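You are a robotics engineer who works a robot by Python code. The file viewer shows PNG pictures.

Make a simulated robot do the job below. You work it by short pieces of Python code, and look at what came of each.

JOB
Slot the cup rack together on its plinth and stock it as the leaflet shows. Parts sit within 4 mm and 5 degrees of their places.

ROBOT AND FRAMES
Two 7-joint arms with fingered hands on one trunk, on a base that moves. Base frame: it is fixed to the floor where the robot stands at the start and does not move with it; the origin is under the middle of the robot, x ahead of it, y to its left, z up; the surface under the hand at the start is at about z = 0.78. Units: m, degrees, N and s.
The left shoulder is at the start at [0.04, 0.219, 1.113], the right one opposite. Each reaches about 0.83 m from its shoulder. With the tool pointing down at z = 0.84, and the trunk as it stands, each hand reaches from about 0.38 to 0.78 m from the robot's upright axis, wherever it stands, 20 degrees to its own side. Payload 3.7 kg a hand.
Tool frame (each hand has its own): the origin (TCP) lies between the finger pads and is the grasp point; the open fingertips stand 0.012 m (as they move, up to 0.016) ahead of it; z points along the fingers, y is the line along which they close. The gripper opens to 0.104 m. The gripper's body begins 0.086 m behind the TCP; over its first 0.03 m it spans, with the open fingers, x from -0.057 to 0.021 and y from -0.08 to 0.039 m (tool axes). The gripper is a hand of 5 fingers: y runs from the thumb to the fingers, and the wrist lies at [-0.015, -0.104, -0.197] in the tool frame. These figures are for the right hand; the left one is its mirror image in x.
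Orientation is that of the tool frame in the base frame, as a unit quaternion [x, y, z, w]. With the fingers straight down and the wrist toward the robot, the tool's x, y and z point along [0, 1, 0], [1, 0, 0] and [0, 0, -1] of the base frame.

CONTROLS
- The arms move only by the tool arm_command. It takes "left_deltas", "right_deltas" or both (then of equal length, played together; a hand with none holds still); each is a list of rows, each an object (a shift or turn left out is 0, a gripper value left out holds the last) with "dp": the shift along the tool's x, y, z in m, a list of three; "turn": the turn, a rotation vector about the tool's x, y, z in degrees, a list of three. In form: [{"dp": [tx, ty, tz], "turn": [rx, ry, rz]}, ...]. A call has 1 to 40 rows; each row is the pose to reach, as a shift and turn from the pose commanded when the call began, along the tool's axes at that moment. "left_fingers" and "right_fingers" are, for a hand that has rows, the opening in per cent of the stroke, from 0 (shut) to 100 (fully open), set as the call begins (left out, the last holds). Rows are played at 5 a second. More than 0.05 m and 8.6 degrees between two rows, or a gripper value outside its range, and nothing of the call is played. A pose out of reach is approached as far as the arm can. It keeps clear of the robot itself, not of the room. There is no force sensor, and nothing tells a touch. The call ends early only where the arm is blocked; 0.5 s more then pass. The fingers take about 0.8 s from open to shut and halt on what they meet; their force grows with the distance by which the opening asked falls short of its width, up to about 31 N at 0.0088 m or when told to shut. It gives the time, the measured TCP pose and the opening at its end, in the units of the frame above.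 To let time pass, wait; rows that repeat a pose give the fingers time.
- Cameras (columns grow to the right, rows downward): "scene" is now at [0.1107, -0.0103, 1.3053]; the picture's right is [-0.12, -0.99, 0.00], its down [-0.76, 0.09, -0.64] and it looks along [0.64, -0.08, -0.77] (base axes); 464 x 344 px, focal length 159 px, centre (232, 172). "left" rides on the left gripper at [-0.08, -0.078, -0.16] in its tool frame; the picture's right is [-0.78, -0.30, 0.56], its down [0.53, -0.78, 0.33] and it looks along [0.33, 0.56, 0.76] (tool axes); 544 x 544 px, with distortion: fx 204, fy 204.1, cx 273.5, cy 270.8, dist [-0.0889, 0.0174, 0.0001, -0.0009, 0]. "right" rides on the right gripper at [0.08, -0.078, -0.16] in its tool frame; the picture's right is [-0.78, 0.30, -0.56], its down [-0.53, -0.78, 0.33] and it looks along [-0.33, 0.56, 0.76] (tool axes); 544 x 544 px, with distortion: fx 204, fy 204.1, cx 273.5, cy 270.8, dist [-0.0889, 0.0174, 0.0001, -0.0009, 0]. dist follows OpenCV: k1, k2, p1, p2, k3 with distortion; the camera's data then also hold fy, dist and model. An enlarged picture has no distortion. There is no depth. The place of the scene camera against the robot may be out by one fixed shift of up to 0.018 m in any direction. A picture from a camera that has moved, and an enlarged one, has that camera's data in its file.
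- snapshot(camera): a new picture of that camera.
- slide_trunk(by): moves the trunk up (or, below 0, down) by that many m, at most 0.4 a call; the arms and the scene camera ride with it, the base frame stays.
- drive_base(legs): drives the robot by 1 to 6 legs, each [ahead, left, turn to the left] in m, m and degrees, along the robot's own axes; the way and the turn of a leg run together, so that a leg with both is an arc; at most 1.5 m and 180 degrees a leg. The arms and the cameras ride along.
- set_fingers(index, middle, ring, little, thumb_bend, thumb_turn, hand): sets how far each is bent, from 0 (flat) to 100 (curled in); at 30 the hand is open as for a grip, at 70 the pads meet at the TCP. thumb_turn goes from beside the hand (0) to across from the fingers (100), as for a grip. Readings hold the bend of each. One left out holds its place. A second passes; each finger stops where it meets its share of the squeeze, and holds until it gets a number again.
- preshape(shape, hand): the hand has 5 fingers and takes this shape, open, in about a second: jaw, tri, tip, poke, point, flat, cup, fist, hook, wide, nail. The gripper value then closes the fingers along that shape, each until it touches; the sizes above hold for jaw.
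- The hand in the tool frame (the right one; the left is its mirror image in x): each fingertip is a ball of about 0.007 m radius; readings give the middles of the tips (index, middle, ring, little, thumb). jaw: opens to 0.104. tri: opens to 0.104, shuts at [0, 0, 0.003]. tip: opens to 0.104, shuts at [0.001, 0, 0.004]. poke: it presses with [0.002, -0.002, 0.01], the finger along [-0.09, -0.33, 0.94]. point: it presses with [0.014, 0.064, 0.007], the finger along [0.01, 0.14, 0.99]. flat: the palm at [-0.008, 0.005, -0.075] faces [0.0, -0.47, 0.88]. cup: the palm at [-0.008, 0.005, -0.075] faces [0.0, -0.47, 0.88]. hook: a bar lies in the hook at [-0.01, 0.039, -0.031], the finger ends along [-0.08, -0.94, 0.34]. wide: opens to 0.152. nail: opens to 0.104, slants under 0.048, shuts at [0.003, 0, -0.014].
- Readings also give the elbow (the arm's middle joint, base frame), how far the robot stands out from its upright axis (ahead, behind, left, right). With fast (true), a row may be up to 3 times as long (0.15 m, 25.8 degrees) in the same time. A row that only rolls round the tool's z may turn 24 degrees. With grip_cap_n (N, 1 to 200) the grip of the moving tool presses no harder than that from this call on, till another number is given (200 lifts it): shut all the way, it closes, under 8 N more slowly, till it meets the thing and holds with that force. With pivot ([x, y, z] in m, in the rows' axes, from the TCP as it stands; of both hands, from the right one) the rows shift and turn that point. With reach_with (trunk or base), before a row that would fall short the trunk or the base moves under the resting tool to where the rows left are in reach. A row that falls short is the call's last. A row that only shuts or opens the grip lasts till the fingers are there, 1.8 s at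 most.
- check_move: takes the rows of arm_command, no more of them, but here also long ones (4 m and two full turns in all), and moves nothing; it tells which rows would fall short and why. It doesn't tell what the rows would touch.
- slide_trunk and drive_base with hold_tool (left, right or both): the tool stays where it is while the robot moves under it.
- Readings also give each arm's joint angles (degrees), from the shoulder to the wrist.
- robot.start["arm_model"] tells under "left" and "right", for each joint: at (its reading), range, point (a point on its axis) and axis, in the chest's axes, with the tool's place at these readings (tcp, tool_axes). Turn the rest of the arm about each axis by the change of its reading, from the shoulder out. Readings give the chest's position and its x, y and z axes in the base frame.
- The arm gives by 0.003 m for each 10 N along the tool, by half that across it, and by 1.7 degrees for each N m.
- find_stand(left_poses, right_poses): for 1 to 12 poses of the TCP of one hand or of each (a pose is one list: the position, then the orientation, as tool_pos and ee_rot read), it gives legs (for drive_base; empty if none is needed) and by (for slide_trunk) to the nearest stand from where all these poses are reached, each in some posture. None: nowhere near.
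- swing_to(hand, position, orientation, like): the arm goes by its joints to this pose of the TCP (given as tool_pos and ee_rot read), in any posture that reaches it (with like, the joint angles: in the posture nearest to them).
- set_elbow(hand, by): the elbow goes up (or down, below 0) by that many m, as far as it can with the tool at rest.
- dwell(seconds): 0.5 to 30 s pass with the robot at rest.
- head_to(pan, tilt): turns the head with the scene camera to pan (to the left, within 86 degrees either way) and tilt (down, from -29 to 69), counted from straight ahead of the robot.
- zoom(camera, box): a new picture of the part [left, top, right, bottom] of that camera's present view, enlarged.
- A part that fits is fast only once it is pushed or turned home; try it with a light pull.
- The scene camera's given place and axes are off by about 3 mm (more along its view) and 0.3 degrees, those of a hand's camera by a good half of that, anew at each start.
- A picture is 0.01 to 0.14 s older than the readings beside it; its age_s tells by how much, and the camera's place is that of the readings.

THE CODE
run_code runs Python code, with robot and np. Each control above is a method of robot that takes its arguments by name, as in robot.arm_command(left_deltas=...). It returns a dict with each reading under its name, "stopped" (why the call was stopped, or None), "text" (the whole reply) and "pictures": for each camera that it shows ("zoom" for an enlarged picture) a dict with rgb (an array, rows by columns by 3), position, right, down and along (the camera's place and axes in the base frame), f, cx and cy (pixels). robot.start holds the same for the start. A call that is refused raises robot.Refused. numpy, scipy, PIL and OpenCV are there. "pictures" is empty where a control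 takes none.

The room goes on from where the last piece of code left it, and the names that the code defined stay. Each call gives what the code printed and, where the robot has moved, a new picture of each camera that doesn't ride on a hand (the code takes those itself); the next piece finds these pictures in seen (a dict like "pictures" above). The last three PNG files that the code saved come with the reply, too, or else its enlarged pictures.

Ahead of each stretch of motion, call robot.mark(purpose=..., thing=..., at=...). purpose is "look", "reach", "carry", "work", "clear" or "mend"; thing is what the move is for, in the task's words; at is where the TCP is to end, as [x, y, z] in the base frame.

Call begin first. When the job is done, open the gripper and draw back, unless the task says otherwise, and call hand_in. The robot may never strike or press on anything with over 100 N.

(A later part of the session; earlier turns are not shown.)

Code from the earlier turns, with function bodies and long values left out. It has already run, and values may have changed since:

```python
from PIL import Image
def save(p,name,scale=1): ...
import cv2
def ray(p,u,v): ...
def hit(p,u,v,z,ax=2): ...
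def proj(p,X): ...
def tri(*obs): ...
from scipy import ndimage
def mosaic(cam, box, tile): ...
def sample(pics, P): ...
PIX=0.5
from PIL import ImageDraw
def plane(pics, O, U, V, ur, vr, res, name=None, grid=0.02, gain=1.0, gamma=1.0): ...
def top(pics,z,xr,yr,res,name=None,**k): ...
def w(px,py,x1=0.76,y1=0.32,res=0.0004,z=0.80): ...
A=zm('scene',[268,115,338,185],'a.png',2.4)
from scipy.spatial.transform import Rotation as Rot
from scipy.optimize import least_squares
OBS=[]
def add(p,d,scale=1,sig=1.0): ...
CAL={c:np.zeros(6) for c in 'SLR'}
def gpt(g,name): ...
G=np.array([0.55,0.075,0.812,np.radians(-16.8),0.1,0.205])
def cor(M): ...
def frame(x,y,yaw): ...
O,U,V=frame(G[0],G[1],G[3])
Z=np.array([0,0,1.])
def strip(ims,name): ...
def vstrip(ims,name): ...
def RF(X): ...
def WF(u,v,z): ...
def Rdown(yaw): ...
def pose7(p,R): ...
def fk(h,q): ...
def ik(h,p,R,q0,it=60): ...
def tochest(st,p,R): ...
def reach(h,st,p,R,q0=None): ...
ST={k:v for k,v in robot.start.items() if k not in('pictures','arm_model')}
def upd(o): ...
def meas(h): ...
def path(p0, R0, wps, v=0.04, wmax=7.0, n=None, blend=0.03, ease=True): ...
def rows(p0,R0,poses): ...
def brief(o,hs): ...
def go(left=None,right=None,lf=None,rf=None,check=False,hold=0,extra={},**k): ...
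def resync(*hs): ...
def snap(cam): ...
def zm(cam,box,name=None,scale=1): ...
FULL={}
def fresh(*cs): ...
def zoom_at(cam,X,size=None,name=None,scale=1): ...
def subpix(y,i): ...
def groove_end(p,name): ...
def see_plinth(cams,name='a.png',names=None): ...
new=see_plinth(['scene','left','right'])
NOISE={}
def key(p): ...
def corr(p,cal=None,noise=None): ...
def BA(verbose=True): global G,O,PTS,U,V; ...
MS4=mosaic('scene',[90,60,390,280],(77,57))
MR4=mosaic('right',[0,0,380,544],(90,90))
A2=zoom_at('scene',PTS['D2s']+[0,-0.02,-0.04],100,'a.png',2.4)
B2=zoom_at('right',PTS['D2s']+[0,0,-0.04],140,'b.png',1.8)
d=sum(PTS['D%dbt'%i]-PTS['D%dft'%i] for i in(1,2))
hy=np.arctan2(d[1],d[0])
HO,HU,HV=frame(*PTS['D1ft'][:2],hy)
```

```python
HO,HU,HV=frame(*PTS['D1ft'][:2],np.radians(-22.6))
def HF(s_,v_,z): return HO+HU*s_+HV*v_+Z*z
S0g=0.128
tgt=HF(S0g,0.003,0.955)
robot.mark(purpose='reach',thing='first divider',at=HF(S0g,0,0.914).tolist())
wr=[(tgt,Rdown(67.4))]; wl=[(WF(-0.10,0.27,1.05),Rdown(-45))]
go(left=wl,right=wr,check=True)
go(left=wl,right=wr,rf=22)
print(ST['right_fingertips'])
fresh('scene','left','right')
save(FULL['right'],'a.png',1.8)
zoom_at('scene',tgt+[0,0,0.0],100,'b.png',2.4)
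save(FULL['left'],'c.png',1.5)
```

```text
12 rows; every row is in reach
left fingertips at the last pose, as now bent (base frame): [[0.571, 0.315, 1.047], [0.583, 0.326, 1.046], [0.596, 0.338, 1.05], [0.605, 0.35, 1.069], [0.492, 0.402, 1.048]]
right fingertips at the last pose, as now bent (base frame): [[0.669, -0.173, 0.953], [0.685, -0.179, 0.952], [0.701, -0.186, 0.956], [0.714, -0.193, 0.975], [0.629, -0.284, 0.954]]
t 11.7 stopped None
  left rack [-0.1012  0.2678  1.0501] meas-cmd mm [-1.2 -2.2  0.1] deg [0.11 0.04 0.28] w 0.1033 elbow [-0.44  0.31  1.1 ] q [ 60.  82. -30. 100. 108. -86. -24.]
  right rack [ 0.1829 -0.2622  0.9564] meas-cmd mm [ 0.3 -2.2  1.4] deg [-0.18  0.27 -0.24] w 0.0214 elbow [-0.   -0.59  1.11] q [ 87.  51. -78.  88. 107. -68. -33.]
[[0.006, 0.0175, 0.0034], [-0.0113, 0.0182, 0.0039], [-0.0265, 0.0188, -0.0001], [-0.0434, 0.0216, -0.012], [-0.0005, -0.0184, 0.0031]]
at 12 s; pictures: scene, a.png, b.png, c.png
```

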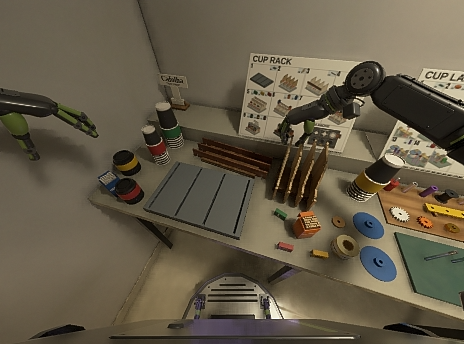

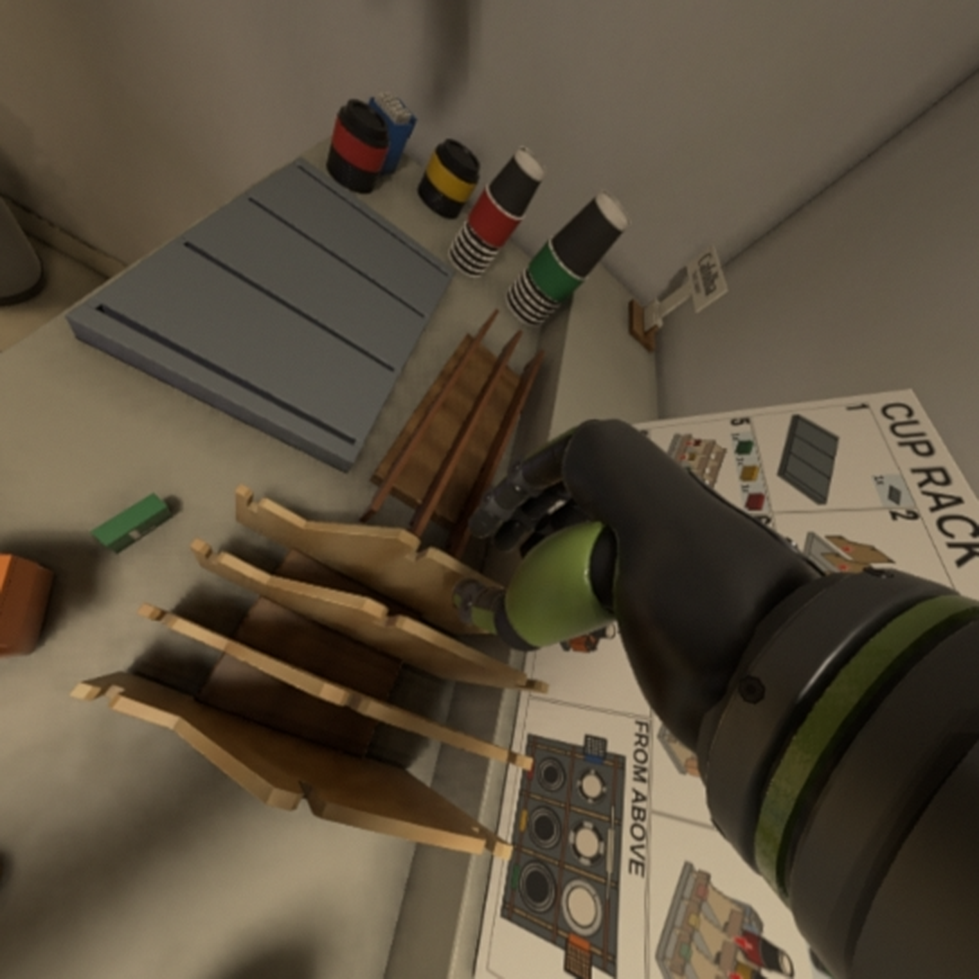

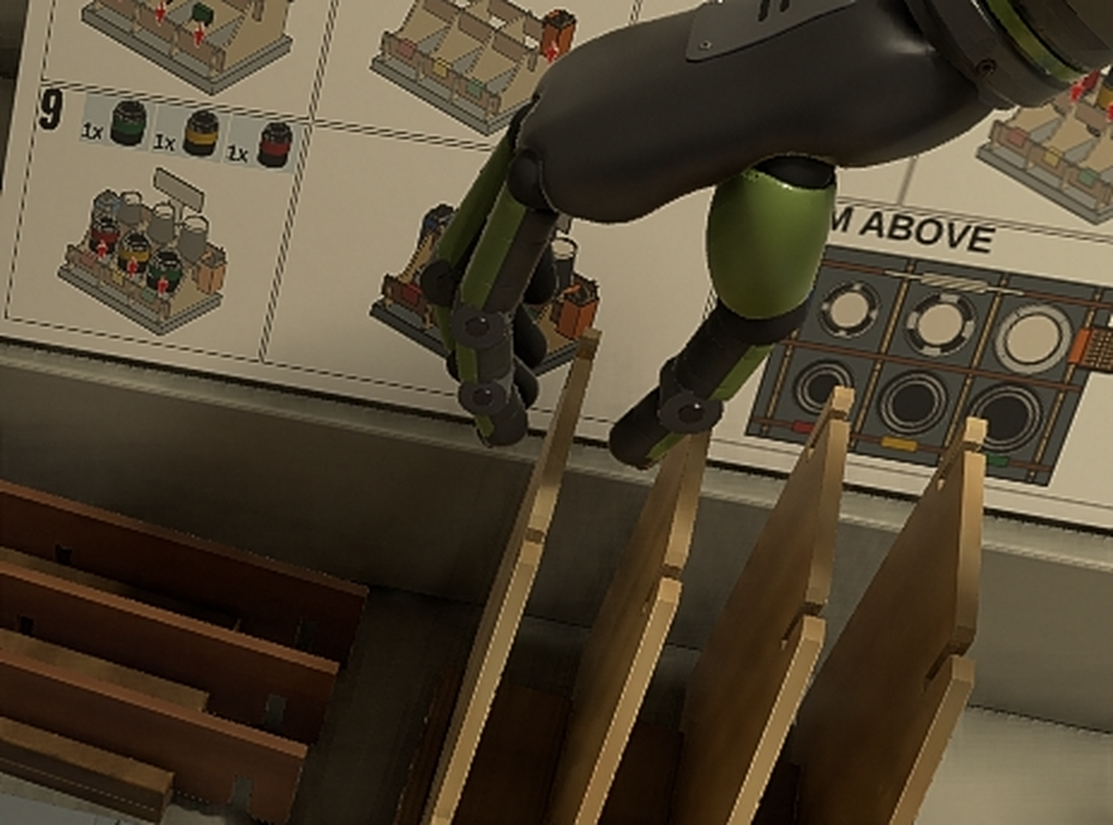

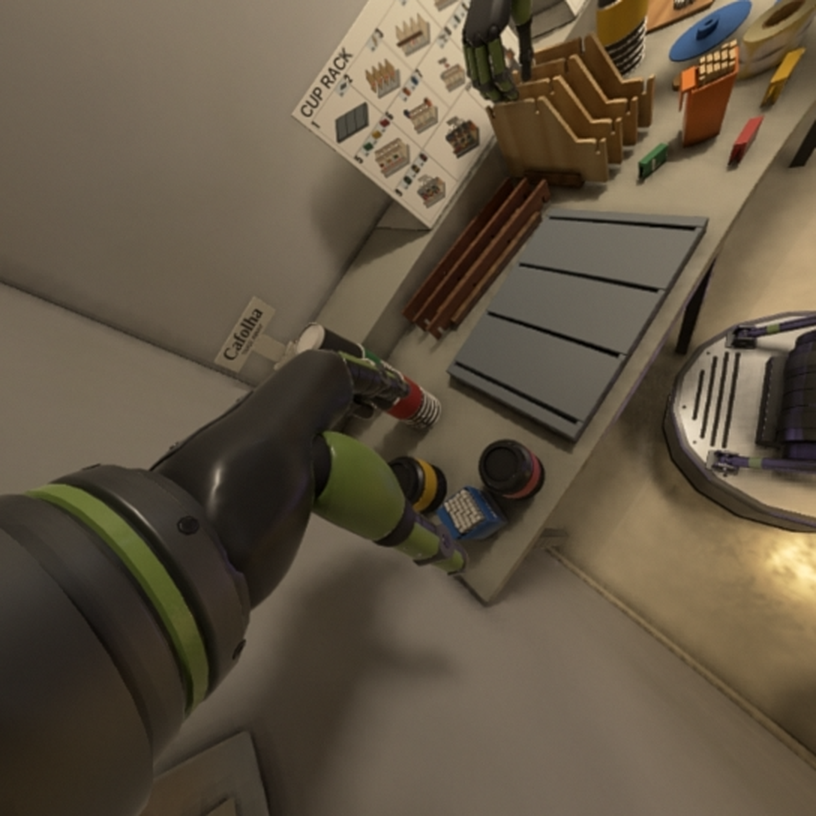

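```python
new=see_plinth(['scene','left','right'])
pt,Rt=meas('right')
Ms=[zoom_at('scene',pt+[0,0,0.03]),zoom_at('scene',pt+Rt@[0,-0.05,-0.1]),zoom_at('scene',pt+Rt@[0,-0.1,-0.2])]
plane(cor(Ms),pt,Rt[:,1],Rt[:,2],(0.07,-0.13),(-0.15,0.04),0.0002,'b.png',grid=0.01,gain=1.3,gamma=0.7);
B3=zoom_at('right',HF(0.06,-0.03,0.89),130,'c.png',1.8)
```

```text
sG1b (np.float64(-0.11), np.float64(0.02), np.float32(6.8)); sG2b (np.float64(-0.2), np.float64(0.05), np.float32(6.8)); sG3b (np.float64(-0.25), np.float64(-0.0), np.float32(6.7)); sG4b (np.float64(-0.37), np.float64(0.08), np.float32(6.6)); sG1f (np.float64(-0.04), np.float64(-0.29), np.float32(6.8)); sG2f (np.float64(-0.06), np.float64(-0.3), np.float32(6.9)); sG3f (np.float64(-0.19), np.float64(-0.35), np.float32(6.9)); sG4f (np.float64(-0.23), np.float64(-0.37), np.float32(6.8)); 
lG1b (np.float64(-1.95), np.float64(-1.73), np.float32(6.6)); lG2b (np.float64(-1.5), np.float64(-1.7), np.float32(6.4)); lG3b (np.float64(-1.23), np.float64(-1.63), np.float32(6.4)); lG4b (np.float64(-0.86), np.float64(-1.71), np.float32(6.3)); lG1f (np.float64(-2.13), np.float64(-1.09), np.float32(6.7)); lG2f (np.float64(-1.9), np.float64(-0.98), np.float32(6.5)); lG3f (np.float64(-1.8), np.float64(-0.93), np.float32(6.8)); lG4f (np.float64(-1.51), np.float64(-0.93), np.float32(6.6)); 
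rG1b (np.float64(2.3), np.float64(-0.67), np.float32(6.0)); rG2b (np.float64(1.56), np.float64(-0.82), np.float32(6.1)); rG3b (np.float64(1.05), np.float64(-0.72), np.float32(6.5)); rG4b (np.float64(0.73), np.float64(-0.69), np.float32(6.7)); rG1f (np.float64(2.06), np.float64(-1.33), np.float32(5.7)); rG2f (np.float64(1.46), np.float64(-1.16), np.float32(6.1)); rG3f (np.float64(0.94), np.float64(-1.03), np.float32(6.5)); rG4f (np.float64(0.62), np.float64(-0.86), np.float32(6.7));
at 12 s; pictures: a.png, b.png, c.png
```

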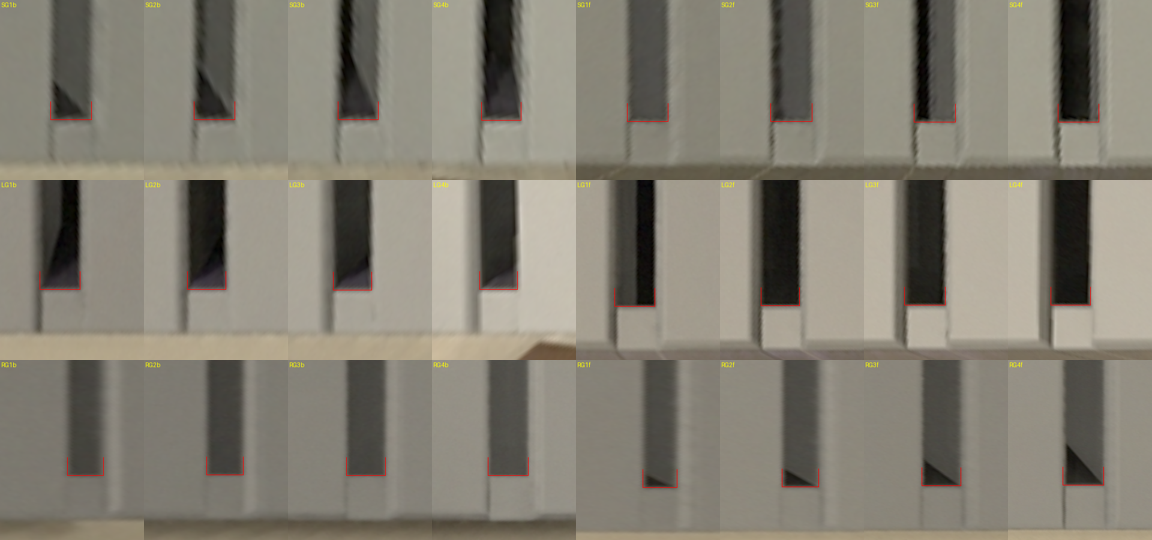

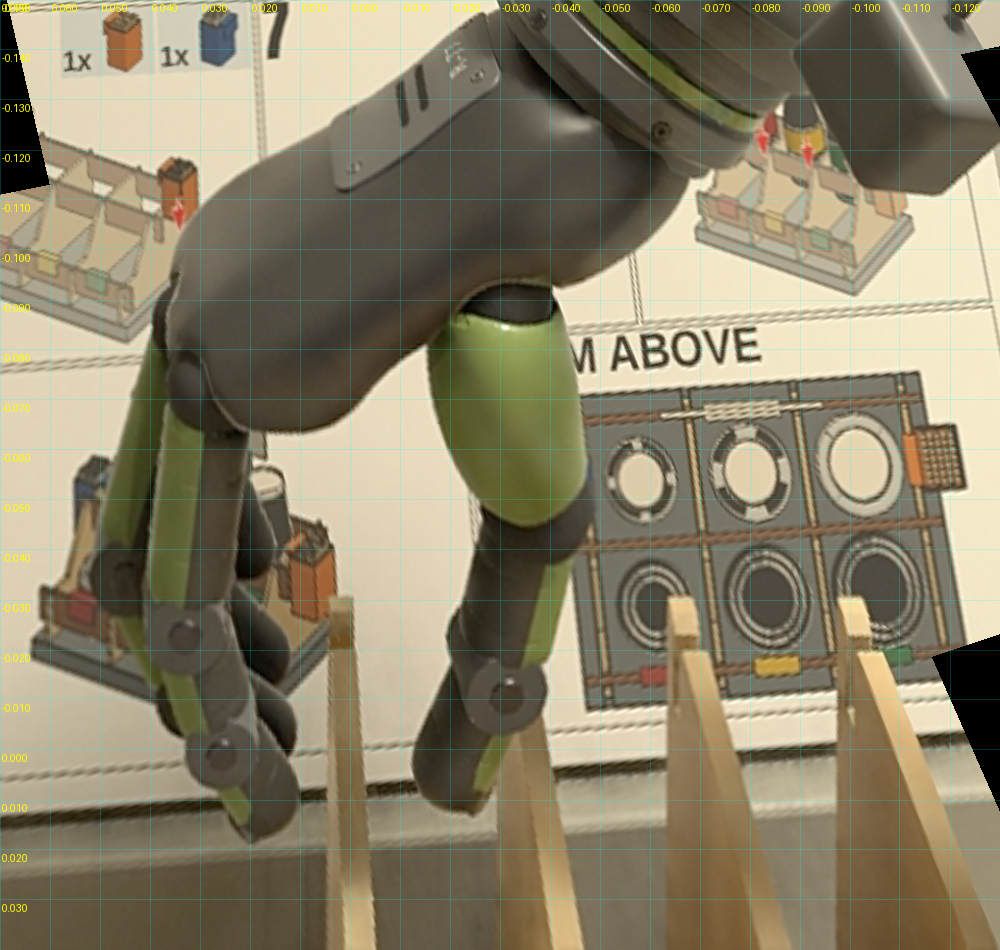

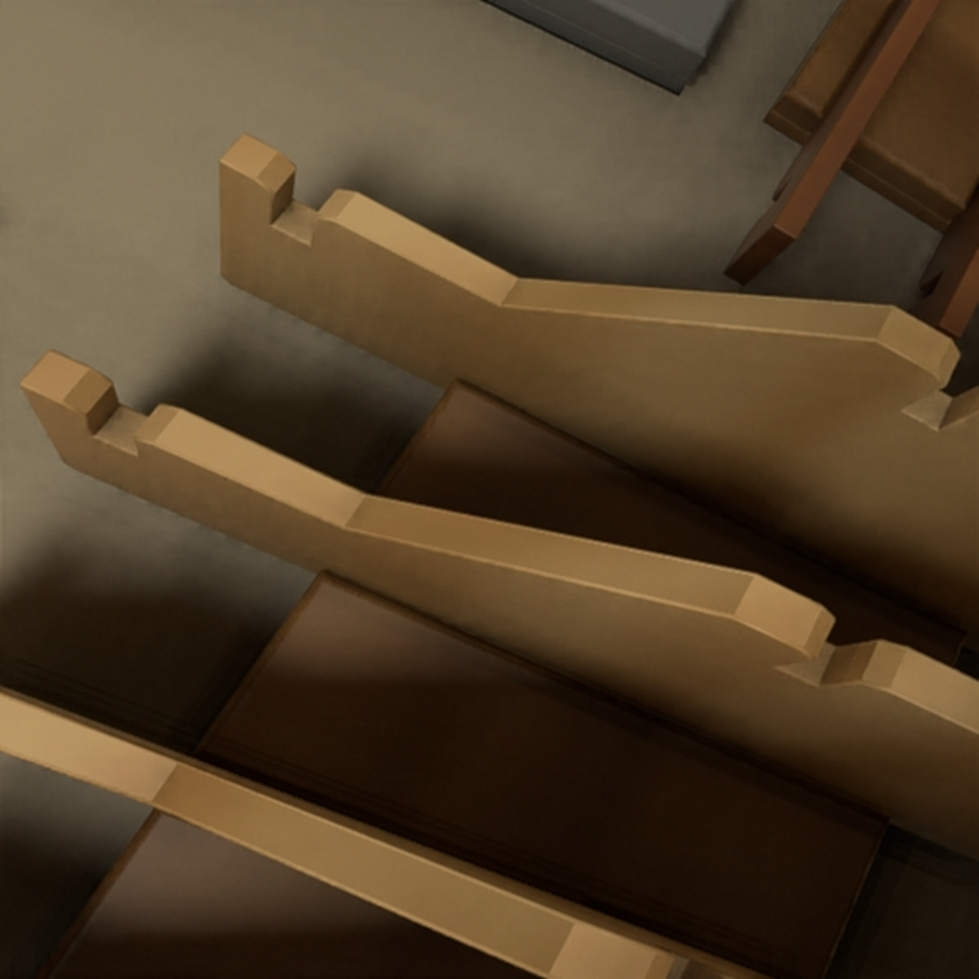

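```python
OBS+=list(new.values())
add(B3,{'D1ft':(232.5,146),'D2ft':(35.5,366.5),'D1k':(510,291),'D2k':(356,510.5),'D1s':(882.5,324),'D2s':(742.5,593),'D3k':(166,784)},1.8,1.0)
BA()
d=sum(PTS['D%dbt'%i]-PTS['D%dft'%i] for i in(1,2)); hy=np.arctan2(d[1],d[0]); print(np.degrees(hy))
HO,HU,HV=frame(*PTS['D1ft'][:2],hy)
for k,v in PTS.items(): print(k,np.round(np.array([(v-HO)@HU,(v-HO)@HV,v[2]])*1000,1))
q=corr(B3)
for a,b,z in (((220,158),(245,134),PTS['D1ft'][2]),((873,341),(892,307),PTS['D1s'][2]),((732,613),(753,573),PTS['D1s'][2])):
    print('thick',(hit(q,b[0]/1.8,b[1]/1.8,z)-hit(q,a[0]/1.8,a[1]/1.8,z))@HV)
print((pt-HO)@HU,(pt-HO)@HV,pt[2])
```

```text
S [ 3.115   0.5842 -9.5258] [-0.2003 -0.0101  0.0489] sd [1.2 1.2 1.8]
L [-0.38    2.7379 -4.4759] [-0.0751 -0.2404 -0.108 ] sd [1.  1.  1.4]
R [0.9027 0.3318 2.4647] [-0.018  -0.0161  0.0147] sd [1.  0.8 1.4]
G [ 0.5508  0.0746  0.8045 -0.2918  0.1003  0.2138] -16.721137154354796 sd [0.5 0.5 1.7 1.4 0.2 0.4]
rms 0.43 []
noise rms mm,deg 0.10456498220865786 0.0222151358705099
-22.48434756096704
D1bt [211.5  -0.1 930.1]
D1fb [  0.1  -0.4 790.6]
D1ft [  0.    0.  860.3]
D1k [ 45.8  -0.  859.9]
D1s [ 90.   -0.4 930.2]
D2bt [210.8 -39.9 930.2]
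D2fb [ -0.4 -39.9 791.2]
D2ft [ -0.1 -40.  860. ]
D2k [ 45.7 -40.1 859.9]
D2s [ 89.7 -40.1 930.4]
D3bt [211.  -80.7 930.7]
D3fb [ -0.6 -80.2 791.4]
D3ft [  0.1 -80.2 859.6]
D3k [ 45.8 -80.4 859.8]
D3s [ 87.  -79.5 932.1]
D4bt [ 214.8 -121.7  928.1]
D4ft [  -0.4 -120.2  859.6]
D4k [  44.7 -120.1  861. ]
D4s [  89.6 -120.3  929.9]
R1r [ 80.1  47.4 832. ]
R2r [122.8  46.5 830.9]
R3r [164.2  45.7 831.2]
thick 0.005109174821304426
thick 0.005725839513916929
thick 0.005230357309564957
0.12937027439570686 0.000909363005196511 0.9564
at 12 s; pictures: none, as the robot has not moved
```

```python
hyaw=np.degrees(hy)
resync('right')
go(right=[(HF(S0g,0.0015,0.914),Rdown(hyaw+90))],rf=14,v=0.02)
p_,R_=meas('right'); print((p_-HO)@HU,(p_-HO)@HV,p_[2])
go(right=[(HF(S0g,-0.0003,0.914),Rdown(hyaw+90))],rf=0,n=1,hold=2)
p_,R_=meas('right'); print((p_-HO)@HU,(p_-HO)@HV,p_[2]); print(ST['right_fingertips'],ST['right_bend'])
fresh('scene','right')
zoom_at('scene',p_+[0,0,0.0],77,'b.png',2.4); zoom_at('right',p_,150,'c.png',1.8);
```

```text
t 12.8 stopped None
  right rack [ 0.182  -0.2604  0.9131] meas-cmd mm [-0.8  1.  -0.9] deg [ 0.22 -0.04  0.22] w 0.0136 elbow [-0.   -0.59  1.1 ] q [ 83.  51. -81.  88. 106. -62. -36.]
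0.1271429500741957 0.0023684813577658295 0.9131
t 14.0 stopped None
  right rack [ 0.1824 -0.2619  0.9133] meas-cmd mm [-0.2  1.3 -0.7] deg [-0.02 -0.11  0.58] w 0.0005 elbow [-0.01 -0.59  1.09] q [ 83.  52. -81.  88. 107. -63. -36.]
0.12771659661406962 0.000982505294736379 0.9133
[[0.007, 0.0056, 0.0044], [-0.01, 0.0057, 0.0036], [-0.0283, 0.0064, 0.0011], [-0.0431, 0.0054, -0.0127], [-0.0001, -0.0082, 0.0028]] [70.0, 70.0, 70.0, 71.0, 69.0, 100.0]
at 14 s; pictures: scene, b.png, c.png
```

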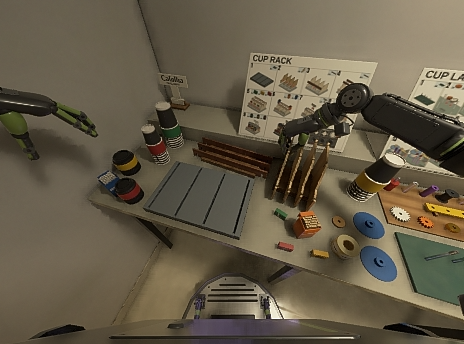

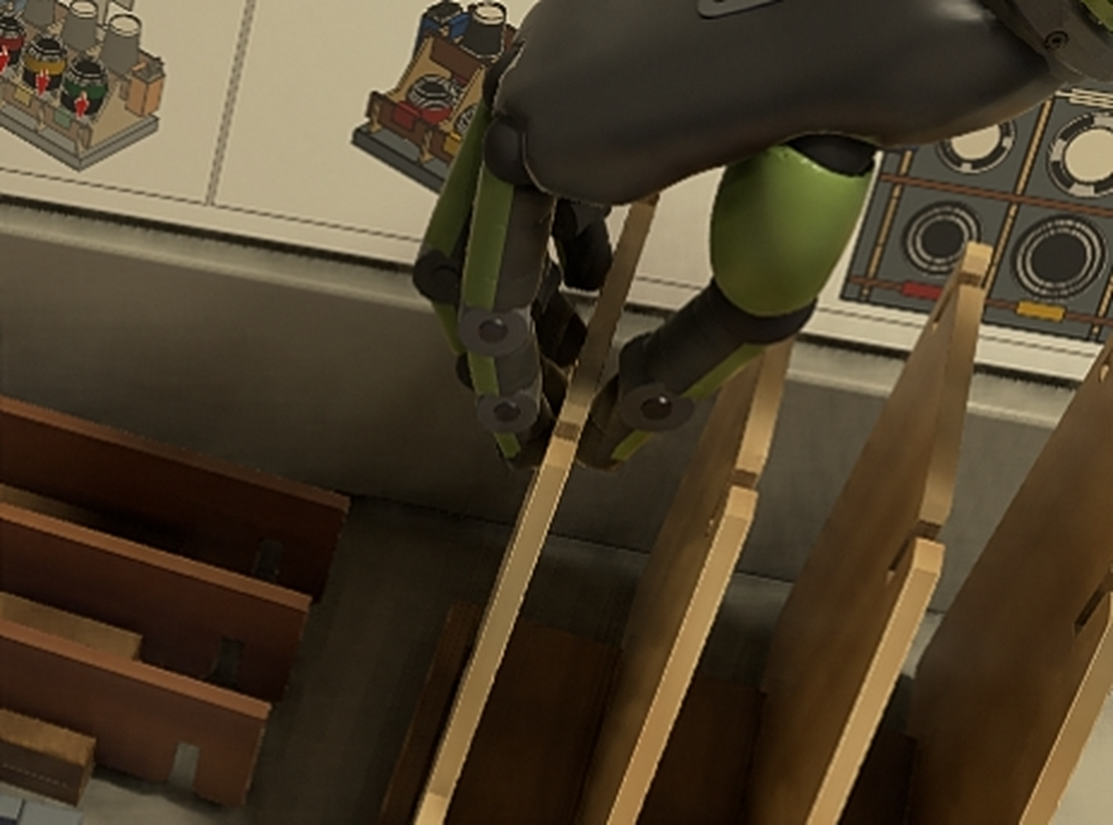

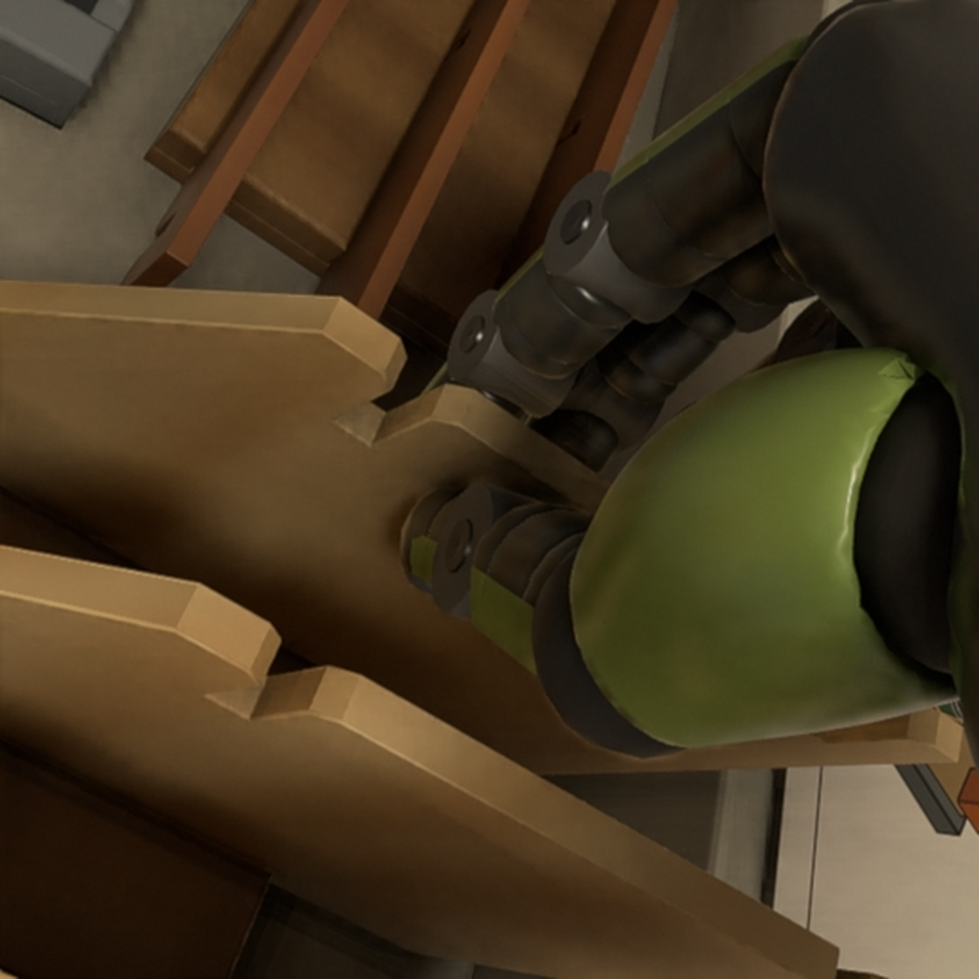

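```python
GR=meas('right')
robot.mark(purpose='carry',thing='first divider',at=WF(0.022,0.15,0.915).tolist())
go(right=[(HF(S0g,-0.0003,0.975),Rdown(hyaw+90))],v=0.02)
print(ST['right_fingertips'])
DIV=np.array([(0,0),(0,.07),(.007,.07),(.0088,.068),(.0088,.05),(.0152,.05),(.0152,.068),(.017,.07),(.046,.07),(.09,.14),(.101,.14),(.1028,.138),(.1028,.12),(.1092,.12),(.1092,.138),(.111,.14),(.195,.14),(.1968,.138),(.1968,.12),(.2032,.12),(.2032,.138),(.205,.14),(.212,.14),(.212,0)])-[0.106,0]
TH=0.0054
def prism(poly,th):
    # object frame: x along, y across, z up
    E=[]; n=len(poly)
    for i in range(n):
        a,b=poly[i],poly[(i+1)%n]
        for sy in(-1,1): E.append(([a[0],sy*th/2,a[1]],[b[0],sy*th/2,b[1]]))
        E.append(([a[0],-th/2,a[1]],[a[0],th/2,a[1]]))
    return np.array(E)
def overlay(p,items,name,scale=2,gamma=0.75):
    q=corr(p); im=Image.fromarray((255*(p['rgb']/255.)**gamma).astype('uint8')); im=im.resize((int(im.width*scale),int(im.height*scale)),Image.LANCZOS); d=ImageDraw.Draw(im,'RGBA')
    for E,(t,R),col in items:
        for a,b in E:
            P=t+(a+np.linspace(0,1,8)[:,None]*(b-a))@R.T
            if ((P-q['position'])@q['along']).min()<0.02: continue
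            d.line([tuple(x) for x in proj(q,P)*scale],fill=col)
    if name: im.save(name)
    return im
def mul(A_,B_): return (A_[0]+A_[1]@B_[0],A_[1]@B_[1])
def inv(A_): return (-A_[1].T@A_[0],A_[1].T)
def Rz(d): return Rot.from_euler('z',d,degrees=True).as_matrix()
EDIV=prism(DIV,TH)
INH=mul(inv(GR),(HF(0.106,0,0.7902),Rz(hyaw)))
fresh('scene','left','right')
T=mul(meas('right'),INH); RED=(255,0,0,160)
overlay(zoom_at('right',T[0]+T[1]@[-0.02,0,0.08],230),[(EDIV,T,RED)],'a.png',1.8)
overlay(zoom_at('left',T[0]+T[1]@[0,0,0.08],130),[(EDIV,T,RED)],'b.png',1.8)
overlay(zoom_at('scene',T[0]+T[1]@[0,0,0.08],100),[(EDIV,T,RED)],'c.png',2.2);
```

```text
t 15.5 stopped None
  right rack [ 0.183  -0.2627  0.9734] meas-cmd mm [ 0.4  0.4 -1.6] deg [ 0.11 -0.02 -0.11] w 0.0005 elbow [-0.   -0.59  1.11] q [ 89.  51. -78.  87. 108. -70. -33.]
[[0.007, 0.0078, 0.004], [-0.01, 0.0057, 0.0036], [-0.0279, 0.0033, -0.0005], [-0.0419, 0.0027, -0.0128], [0.0017, -0.0064, 0.0024]]
at 16 s; pictures: scene, a.png, b.png, c.png
```

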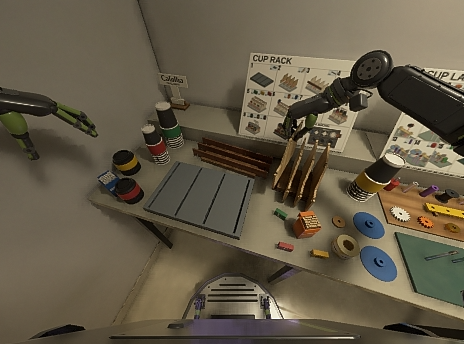

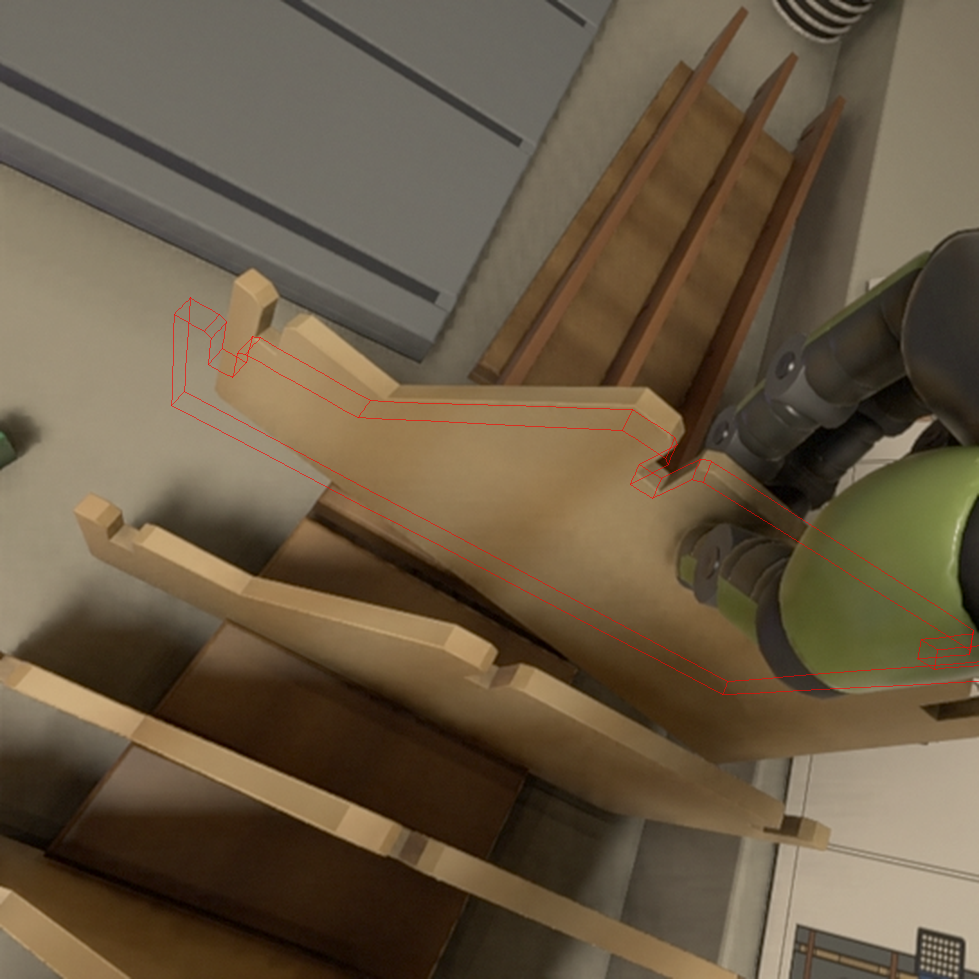

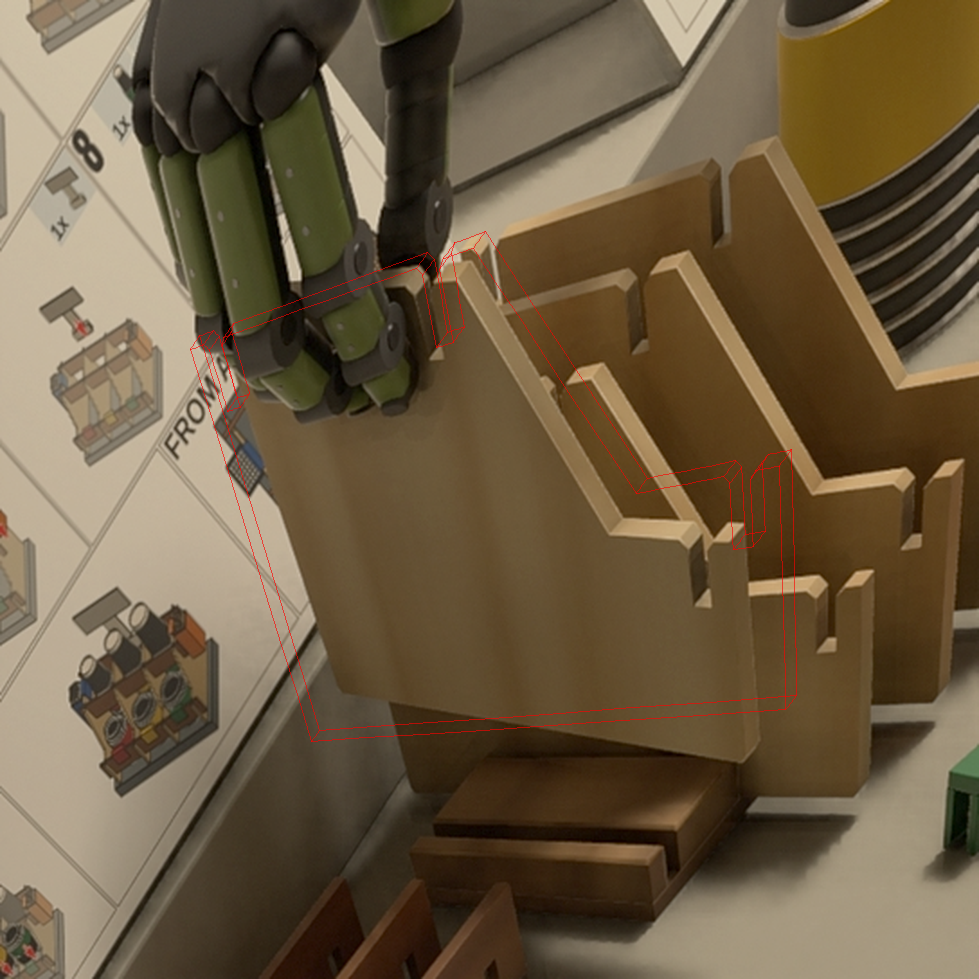

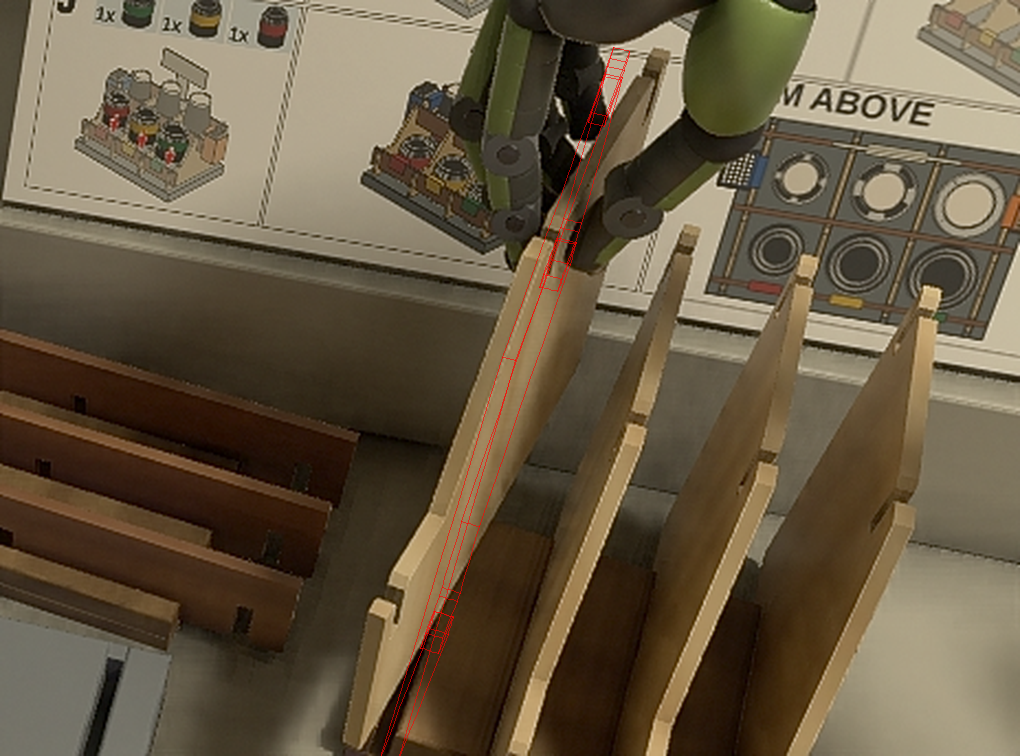

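```python
from scipy.optimize import minimize
def prism_model(poly,th,skip=(),step=0.004):
    # samples on the edges: point, direction, the two face normals
    poly=np.array(poly); n=len(poly); area=0.5*np.sum(poly[:,0]*np.roll(poly[:,1],-1)-np.roll(poly[:,0],-1)*poly[:,1]); out=[]
    def nrm(i):
        d=poly[(i+1)%n]-poly[i%n]; d=d/np.linalg.norm(d); return np.sign(area)*np.array([d[1],0,-d[0]])
    for i in range(n):
        a,b=poly[i],poly[(i+1)%n]; Ln=np.linalg.norm(b-a); d=np.array([b[0]-a[0],0,b[1]-a[1]])/Ln
        if i in skip: continue
        k=int(Ln/step)
        for t in (np.arange(k)+.5)/max(k,1):
            c=a+(b-a)*t
            for sy in(-1,1): out.append((c[0],sy*th/2,c[1],*d,0,sy,0,*nrm(i)))
        if nrm(i-1)@nrm(i)<0.8 and (i-1) not in skip:
            for yy in(-.25,0,.25): out.append((a[0],yy*th,a[1],0,1,0,*nrm(i-1),*nrm(i)))
    return np.array(out)
def grads(p,sg):
    c=p.setdefault('_g',{})
    if sg not in c:
        im=cv2.GaussianBlur(np.log(p['rgb'].astype(np.float32)+20),(0,0),sg)
        gy,gx=np.gradient(im,axis=(0,1)); c[sg]=np.concatenate([gx,gy],2)*sg*2.5
    return c[sg]
def bil(Gi,uv):
    uv=(uv-PIX).astype(np.float64); H,W=Gi.shape[:2]; x=np.clip(uv[:,0],0,W-1.001); y=np.clip(uv[:,1],0,H-1.001)
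    i=x.astype(int);j=y.astype(int);a=(x-i)[:,None];b=(y-j)[:,None]
    return Gi[j,i]*(1-a)*(1-b)+Gi[j,i+1]*a*(1-b)+Gi[j+1,i]*(1-a)*b+Gi[j+1,i+1]*a*b
def dT(T,x,c=np.zeros(3)):
    R=Rot.from_rotvec(x[3:]*0.01).as_matrix(); return (T[0]+T[1]@(x[:3]*0.001+c-R@c),T[1]@R)
def prep(pics,M,T,margin=8):
    out=[]
    for p in pics:
        q=corr(p); P=T[0]+M[:,:3]@T[1].T; vd=q['position']-P; vd/=np.linalg.norm(vd,axis=1)[:,None]
        vis=(np.sum(vd*(M[:,6:9]@T[1].T),1)>0.03)|(np.sum(vd*(M[:,9:12]@T[1].T),1)>0.03)
        uv=proj(q,P); H,W=p['rgb'].shape[:2]; vis&=(uv[:,0]>margin)&(uv[:,0]<W-margin)&(uv[:,1]>margin)&(uv[:,1]<H-margin)&(-vd@q['along']>0.2)
        if not vis.any(): continue
        t=proj(q,P+1e-3*M[:,3:6]@T[1].T)-uv; ln=np.linalg.norm(t,axis=1); t/=ln[:,None]+1e-9
        out.append((p,q,M[vis,:3],np.stack([-t[:,1],t[:,0]],1)[vis]))
    return out
def score(pre,T,sg,sat=0.25):
    s_=0
    for p,q,P,n in pre:
        g=bil(grads(p,sg),proj(q,T[0]+P@T[1].T)); e=np.sqrt(((g[:,:3]*n[:,:1]+g[:,3:]*n[:,1:])**2).mean(1)); e2=np.sqrt(((-g[:,:3]*n[:,1:]+g[:,3:]*n[:,:1])**2).mean(1))
        e=np.maximum(e-0.7*e2,0); s_+=np.sum(e/(e+sat))
    return s_
def fit(pics,M,T,sgs=(3,1.5,1),free=range(6),c=None):
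    c=M[:,:3].mean(0) if c is None else c; free=list(free)
    for sg in sgs:
        pre=prep(pics,M,T)
        def f(y): x=np.zeros(6); x[free]=y; return -score(pre,dT(T,x,c),sg)
        r_=minimize(f,np.zeros(len(free)),method='BFGS',options=dict(eps=0.03,maxiter=60)); x=np.zeros(6); x[free]=r_.x; T=dT(T,x,c)
    return T,-r_.fun/sum(len(a[2]) for a in pre)
def fitpts(obs_,T):
    def f(x):
        T2=dT(T,x); return np.concatenate([proj(corr(p),T2[0]+T2[1]@np.array(X))-np.array(uv) for p,X,uv in obs_])
    r_=least_squares(f,np.zeros(6),loss='soft_l1',f_scale=1.5); print('pts res',np.round(r_.fun,1)); return dT(T,r_.x)
def show(T,label=''):
    print(label,'rack pos mm',np.round(RF(T[0])*1000,1),'yaw,pitch,roll',np.round(Rot.from_matrix(np.stack([U,V,Z],1).T@T[1]).as_euler('ZYX',degrees=True),2))
pa=zoom_at('right',T[0]+T[1]@[-0.02,0,0.08],230); pb=zoom_at('left',T[0]+T[1]@[0,0,0.08],130); pc=zoom_at('scene',T[0]+T[1]@[0,0,0.08],100)
h2=TH/2
ob=[(pa,(-.106,-h2,.07),np.array((236,281))/1.8),(pa,(-.106,h2,.07),np.array((252,268))/1.8),(pa,(-.06,h2,.07),np.array((400,385))/1.8),(pa,(-.016,h2,.14),np.array((645,386))/1.8),
(pb,(-.06,h2,.07),np.array((613,531))/1.8),(pb,(.104,h2,0),np.array((342,691))/1.8),(pc,(.106,0,.14),np.array((660,52))/2.2),(pc,(-.106,0,.07),np.array((381,610))/2.2),(pc,(-.06,0,.07),np.array((434,515))/2.2)]
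T1=fitpts(ob,T); show(T,'nominal'); show(T1,'points')
MDIV=prism_model(DIV,TH)
T2,sc=fit([pa,pb,pc],MDIV,T1); show(T2,'edges %.2f'%sc)
overlay(pa,[(EDIV,T2,RED)],'a.png',1.8);overlay(pb,[(EDIV,T2,RED)],'b.png',1.8)
plane([corr(pb)],T2[0]+T2[1][:,1]*h2,T2[1][:,0],T2[1][:,2],(-0.115,0.115),(0.15,-0.01),0.0002,'c.png',grid=0.01,gain=1.3,gamma=0.7);
```

```text
pts res [-0.8 -0.8 -0.2 -0.2 -0.2 -0.6  1.   0.5 -2.7  1.2 -0.4 -0.4  0.2 -0.
  0.3  2.2  2.6  0.2]
nominal rack pos mm [ 161.  -261.1  850.4] yaw,pitch,roll [-6.46  0.14  0.09]
points rack pos mm [ 164.2 -267.2  849.6] yaw,pitch,roll [-15.8   -1.91  -4.14]
edges 0.34 rack pos mm [ 164.2 -268.   849.7] yaw,pitch,roll [-16.3   -2.39  -4.37]
at 16 s; pictures: a.png, b.png, c.png
```

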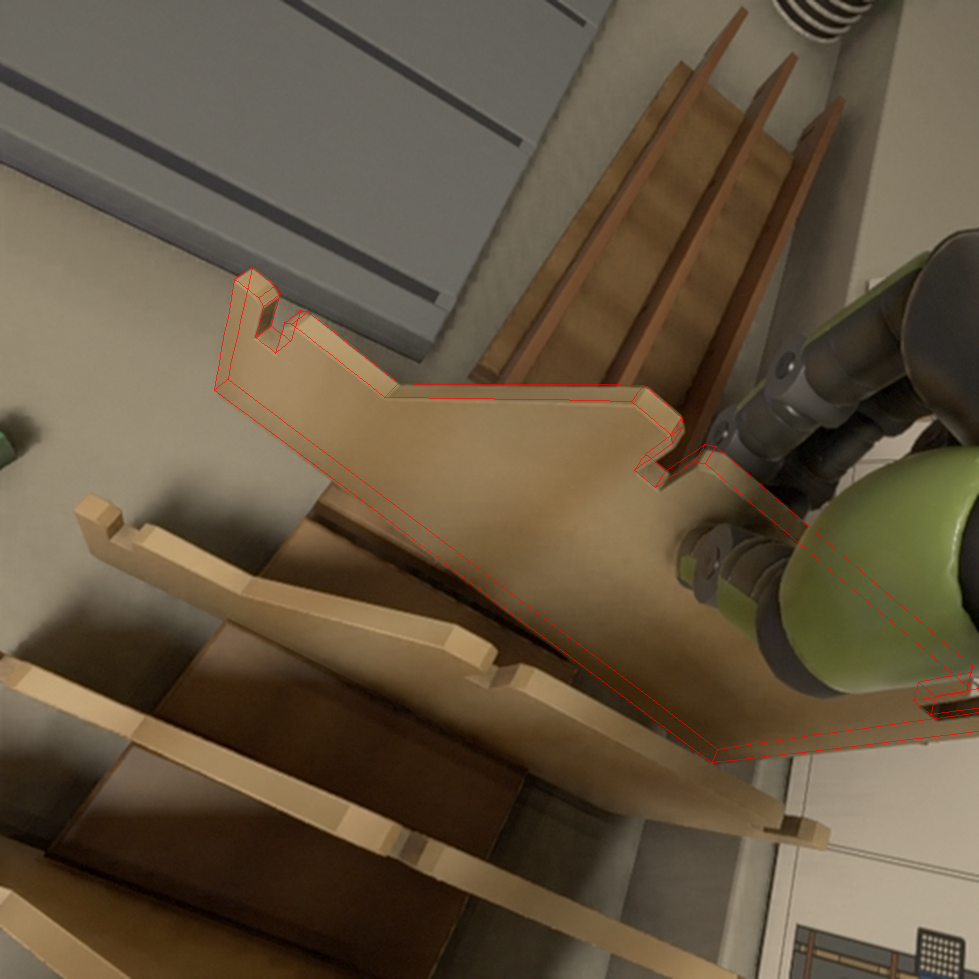

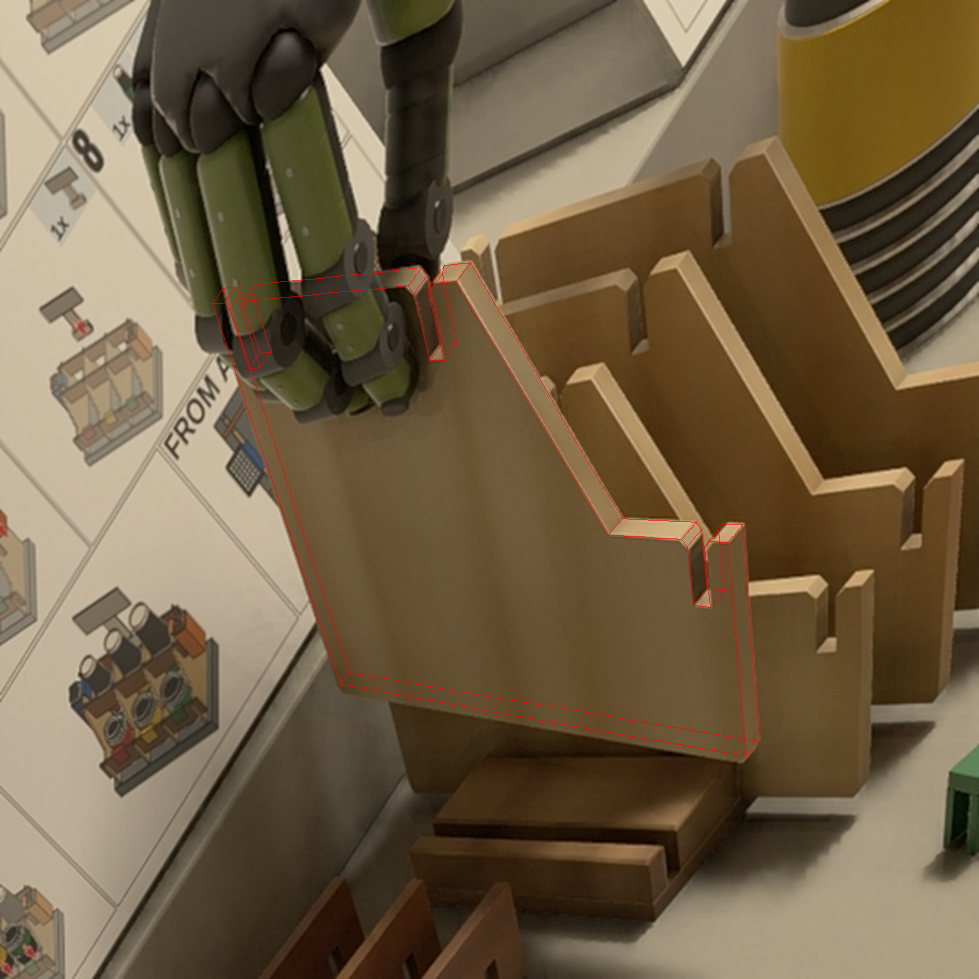

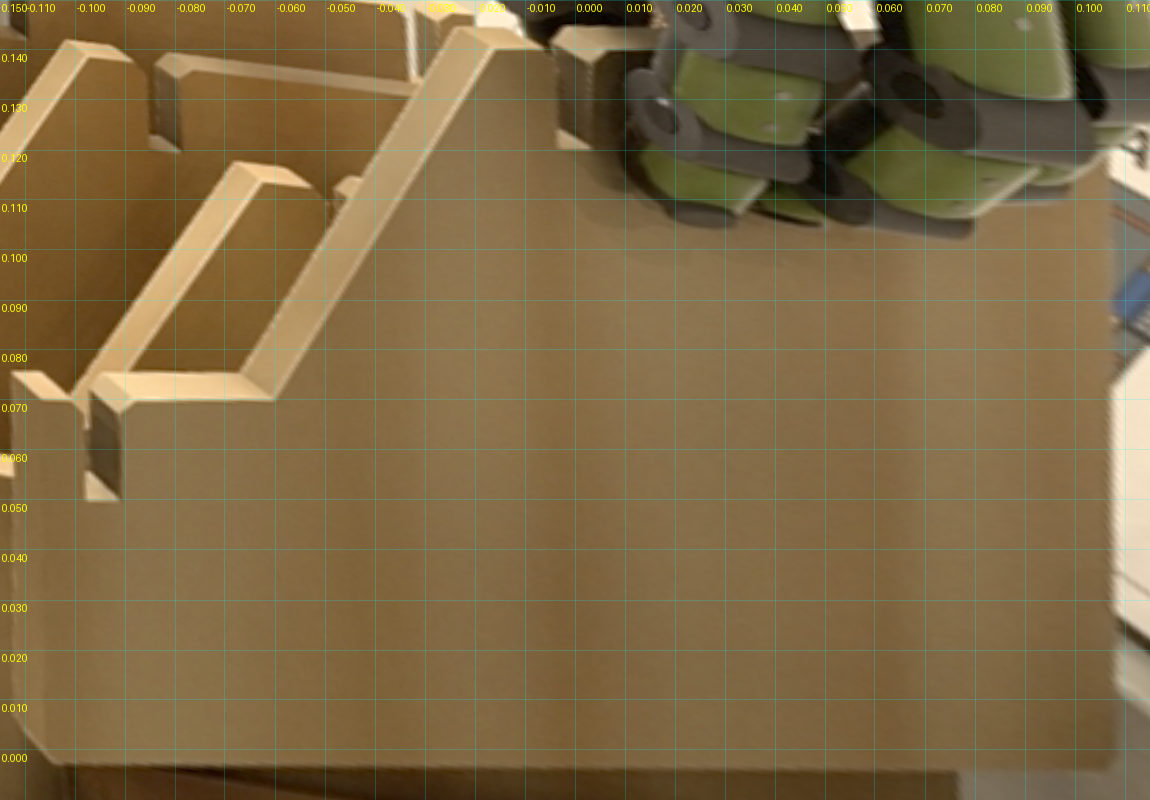

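```python
def divpoly(L2=0.106,hf=0.073,sl=0.094,dh=0.07,kn=-0.0605,sh=-0.016,c=0.002):
    hb=hf+dh
    def slot(x,h): return [(x-.0052,h),(x-.0032,h-.002),(x-.0032,h-.02),(x+.0032,h-.02),(x+.0032,h-.002),(x+.0052,h)]
    return np.array([(-L2+c,0),(-L2,c),(-L2,hf)]+slot(-sl,hf)+[(kn,hf),(sh,hb)]+slot(0,hb)+slot(sl,hb)+[(L2,hb),(L2,c),(L2-c,0)])
pics=[pa,pb,pc]+[z_ for z_ in (zoom_at('right',T2[0]+T2[1]@np.array(x),90) for x in ([-.09,0,.04],[.1,0,0.0],[.106,0,.12],[-0.01,0,0.13])) if z_]
def shapefit(pics,T,make,th0,p0,sg):
    def mk(y): return prism_model(make(*(np.array(p0)+y[7:]*1e-3)),th0+y[6]*1e-3)
    M0=mk(np.zeros(7+len(p0)))
    def f(y):
        M=mk(y); T_=dT(T,y[:6],np.array([0,0,0.07])); pre=prep(pics,M,T_); return -score(pre,T_,sg)/sum(len(a[2]) for a in pre)*1000
    r_=minimize(f,np.zeros(7+len(p0)),method='Powell',options=dict(xtol=0.03,ftol=1e-4,maxiter=5),bounds=[(-2,2)]*(7+len(p0)))
    y=r_.x; return dT(T,y[:6],np.array([0,0,0.07])),th0+y[6]*1e-3,np.array(p0)+y[7:]*1e-3,-r_.fun
T3=(T2[0]-T2[1][:,2]*0.003,T2[1])
T3,sc=fit(pics,prism_model(divpoly(),TH),T3); show(T3,'%.2f'%sc)
T4,th,pp,sc=shapefit(pics,T3,divpoly,TH,[0.106,0.073,0.094,0.07,-0.0605,-0.016],1.2); show(T4); print(th,pp,sc)
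DIV=divpoly(*pp); EDIV=prism(DIV,th); MDIV=prism_model(DIV,th)
strip([overlay(p,[(EDIV,T4,(255,0,0,110))],None,1.1) for p in pics[3:5]],'a.png');strip([overlay(p,[(EDIV,T4,(255,0,0,110))],None,1.1) for p in pics[5:]],'b.png');overlay(pb,[(EDIV,T4,RED)],'c.png',1.8);
```

```text
0.32 rack pos mm [ 164.9 -268.3  846.8] yaw,pitch,roll [-16.49  -2.31  -4.14]
 rack pos mm [ 165.2 -268.   846.5] yaw,pitch,roll [-16.27  -2.32  -4.06]
0.005454792861110417 [ 0.107   0.0729  0.0951  0.0705 -0.0607 -0.0162] 400.470567172424
at 16 s; pictures: a.png, b.png, c.png
```

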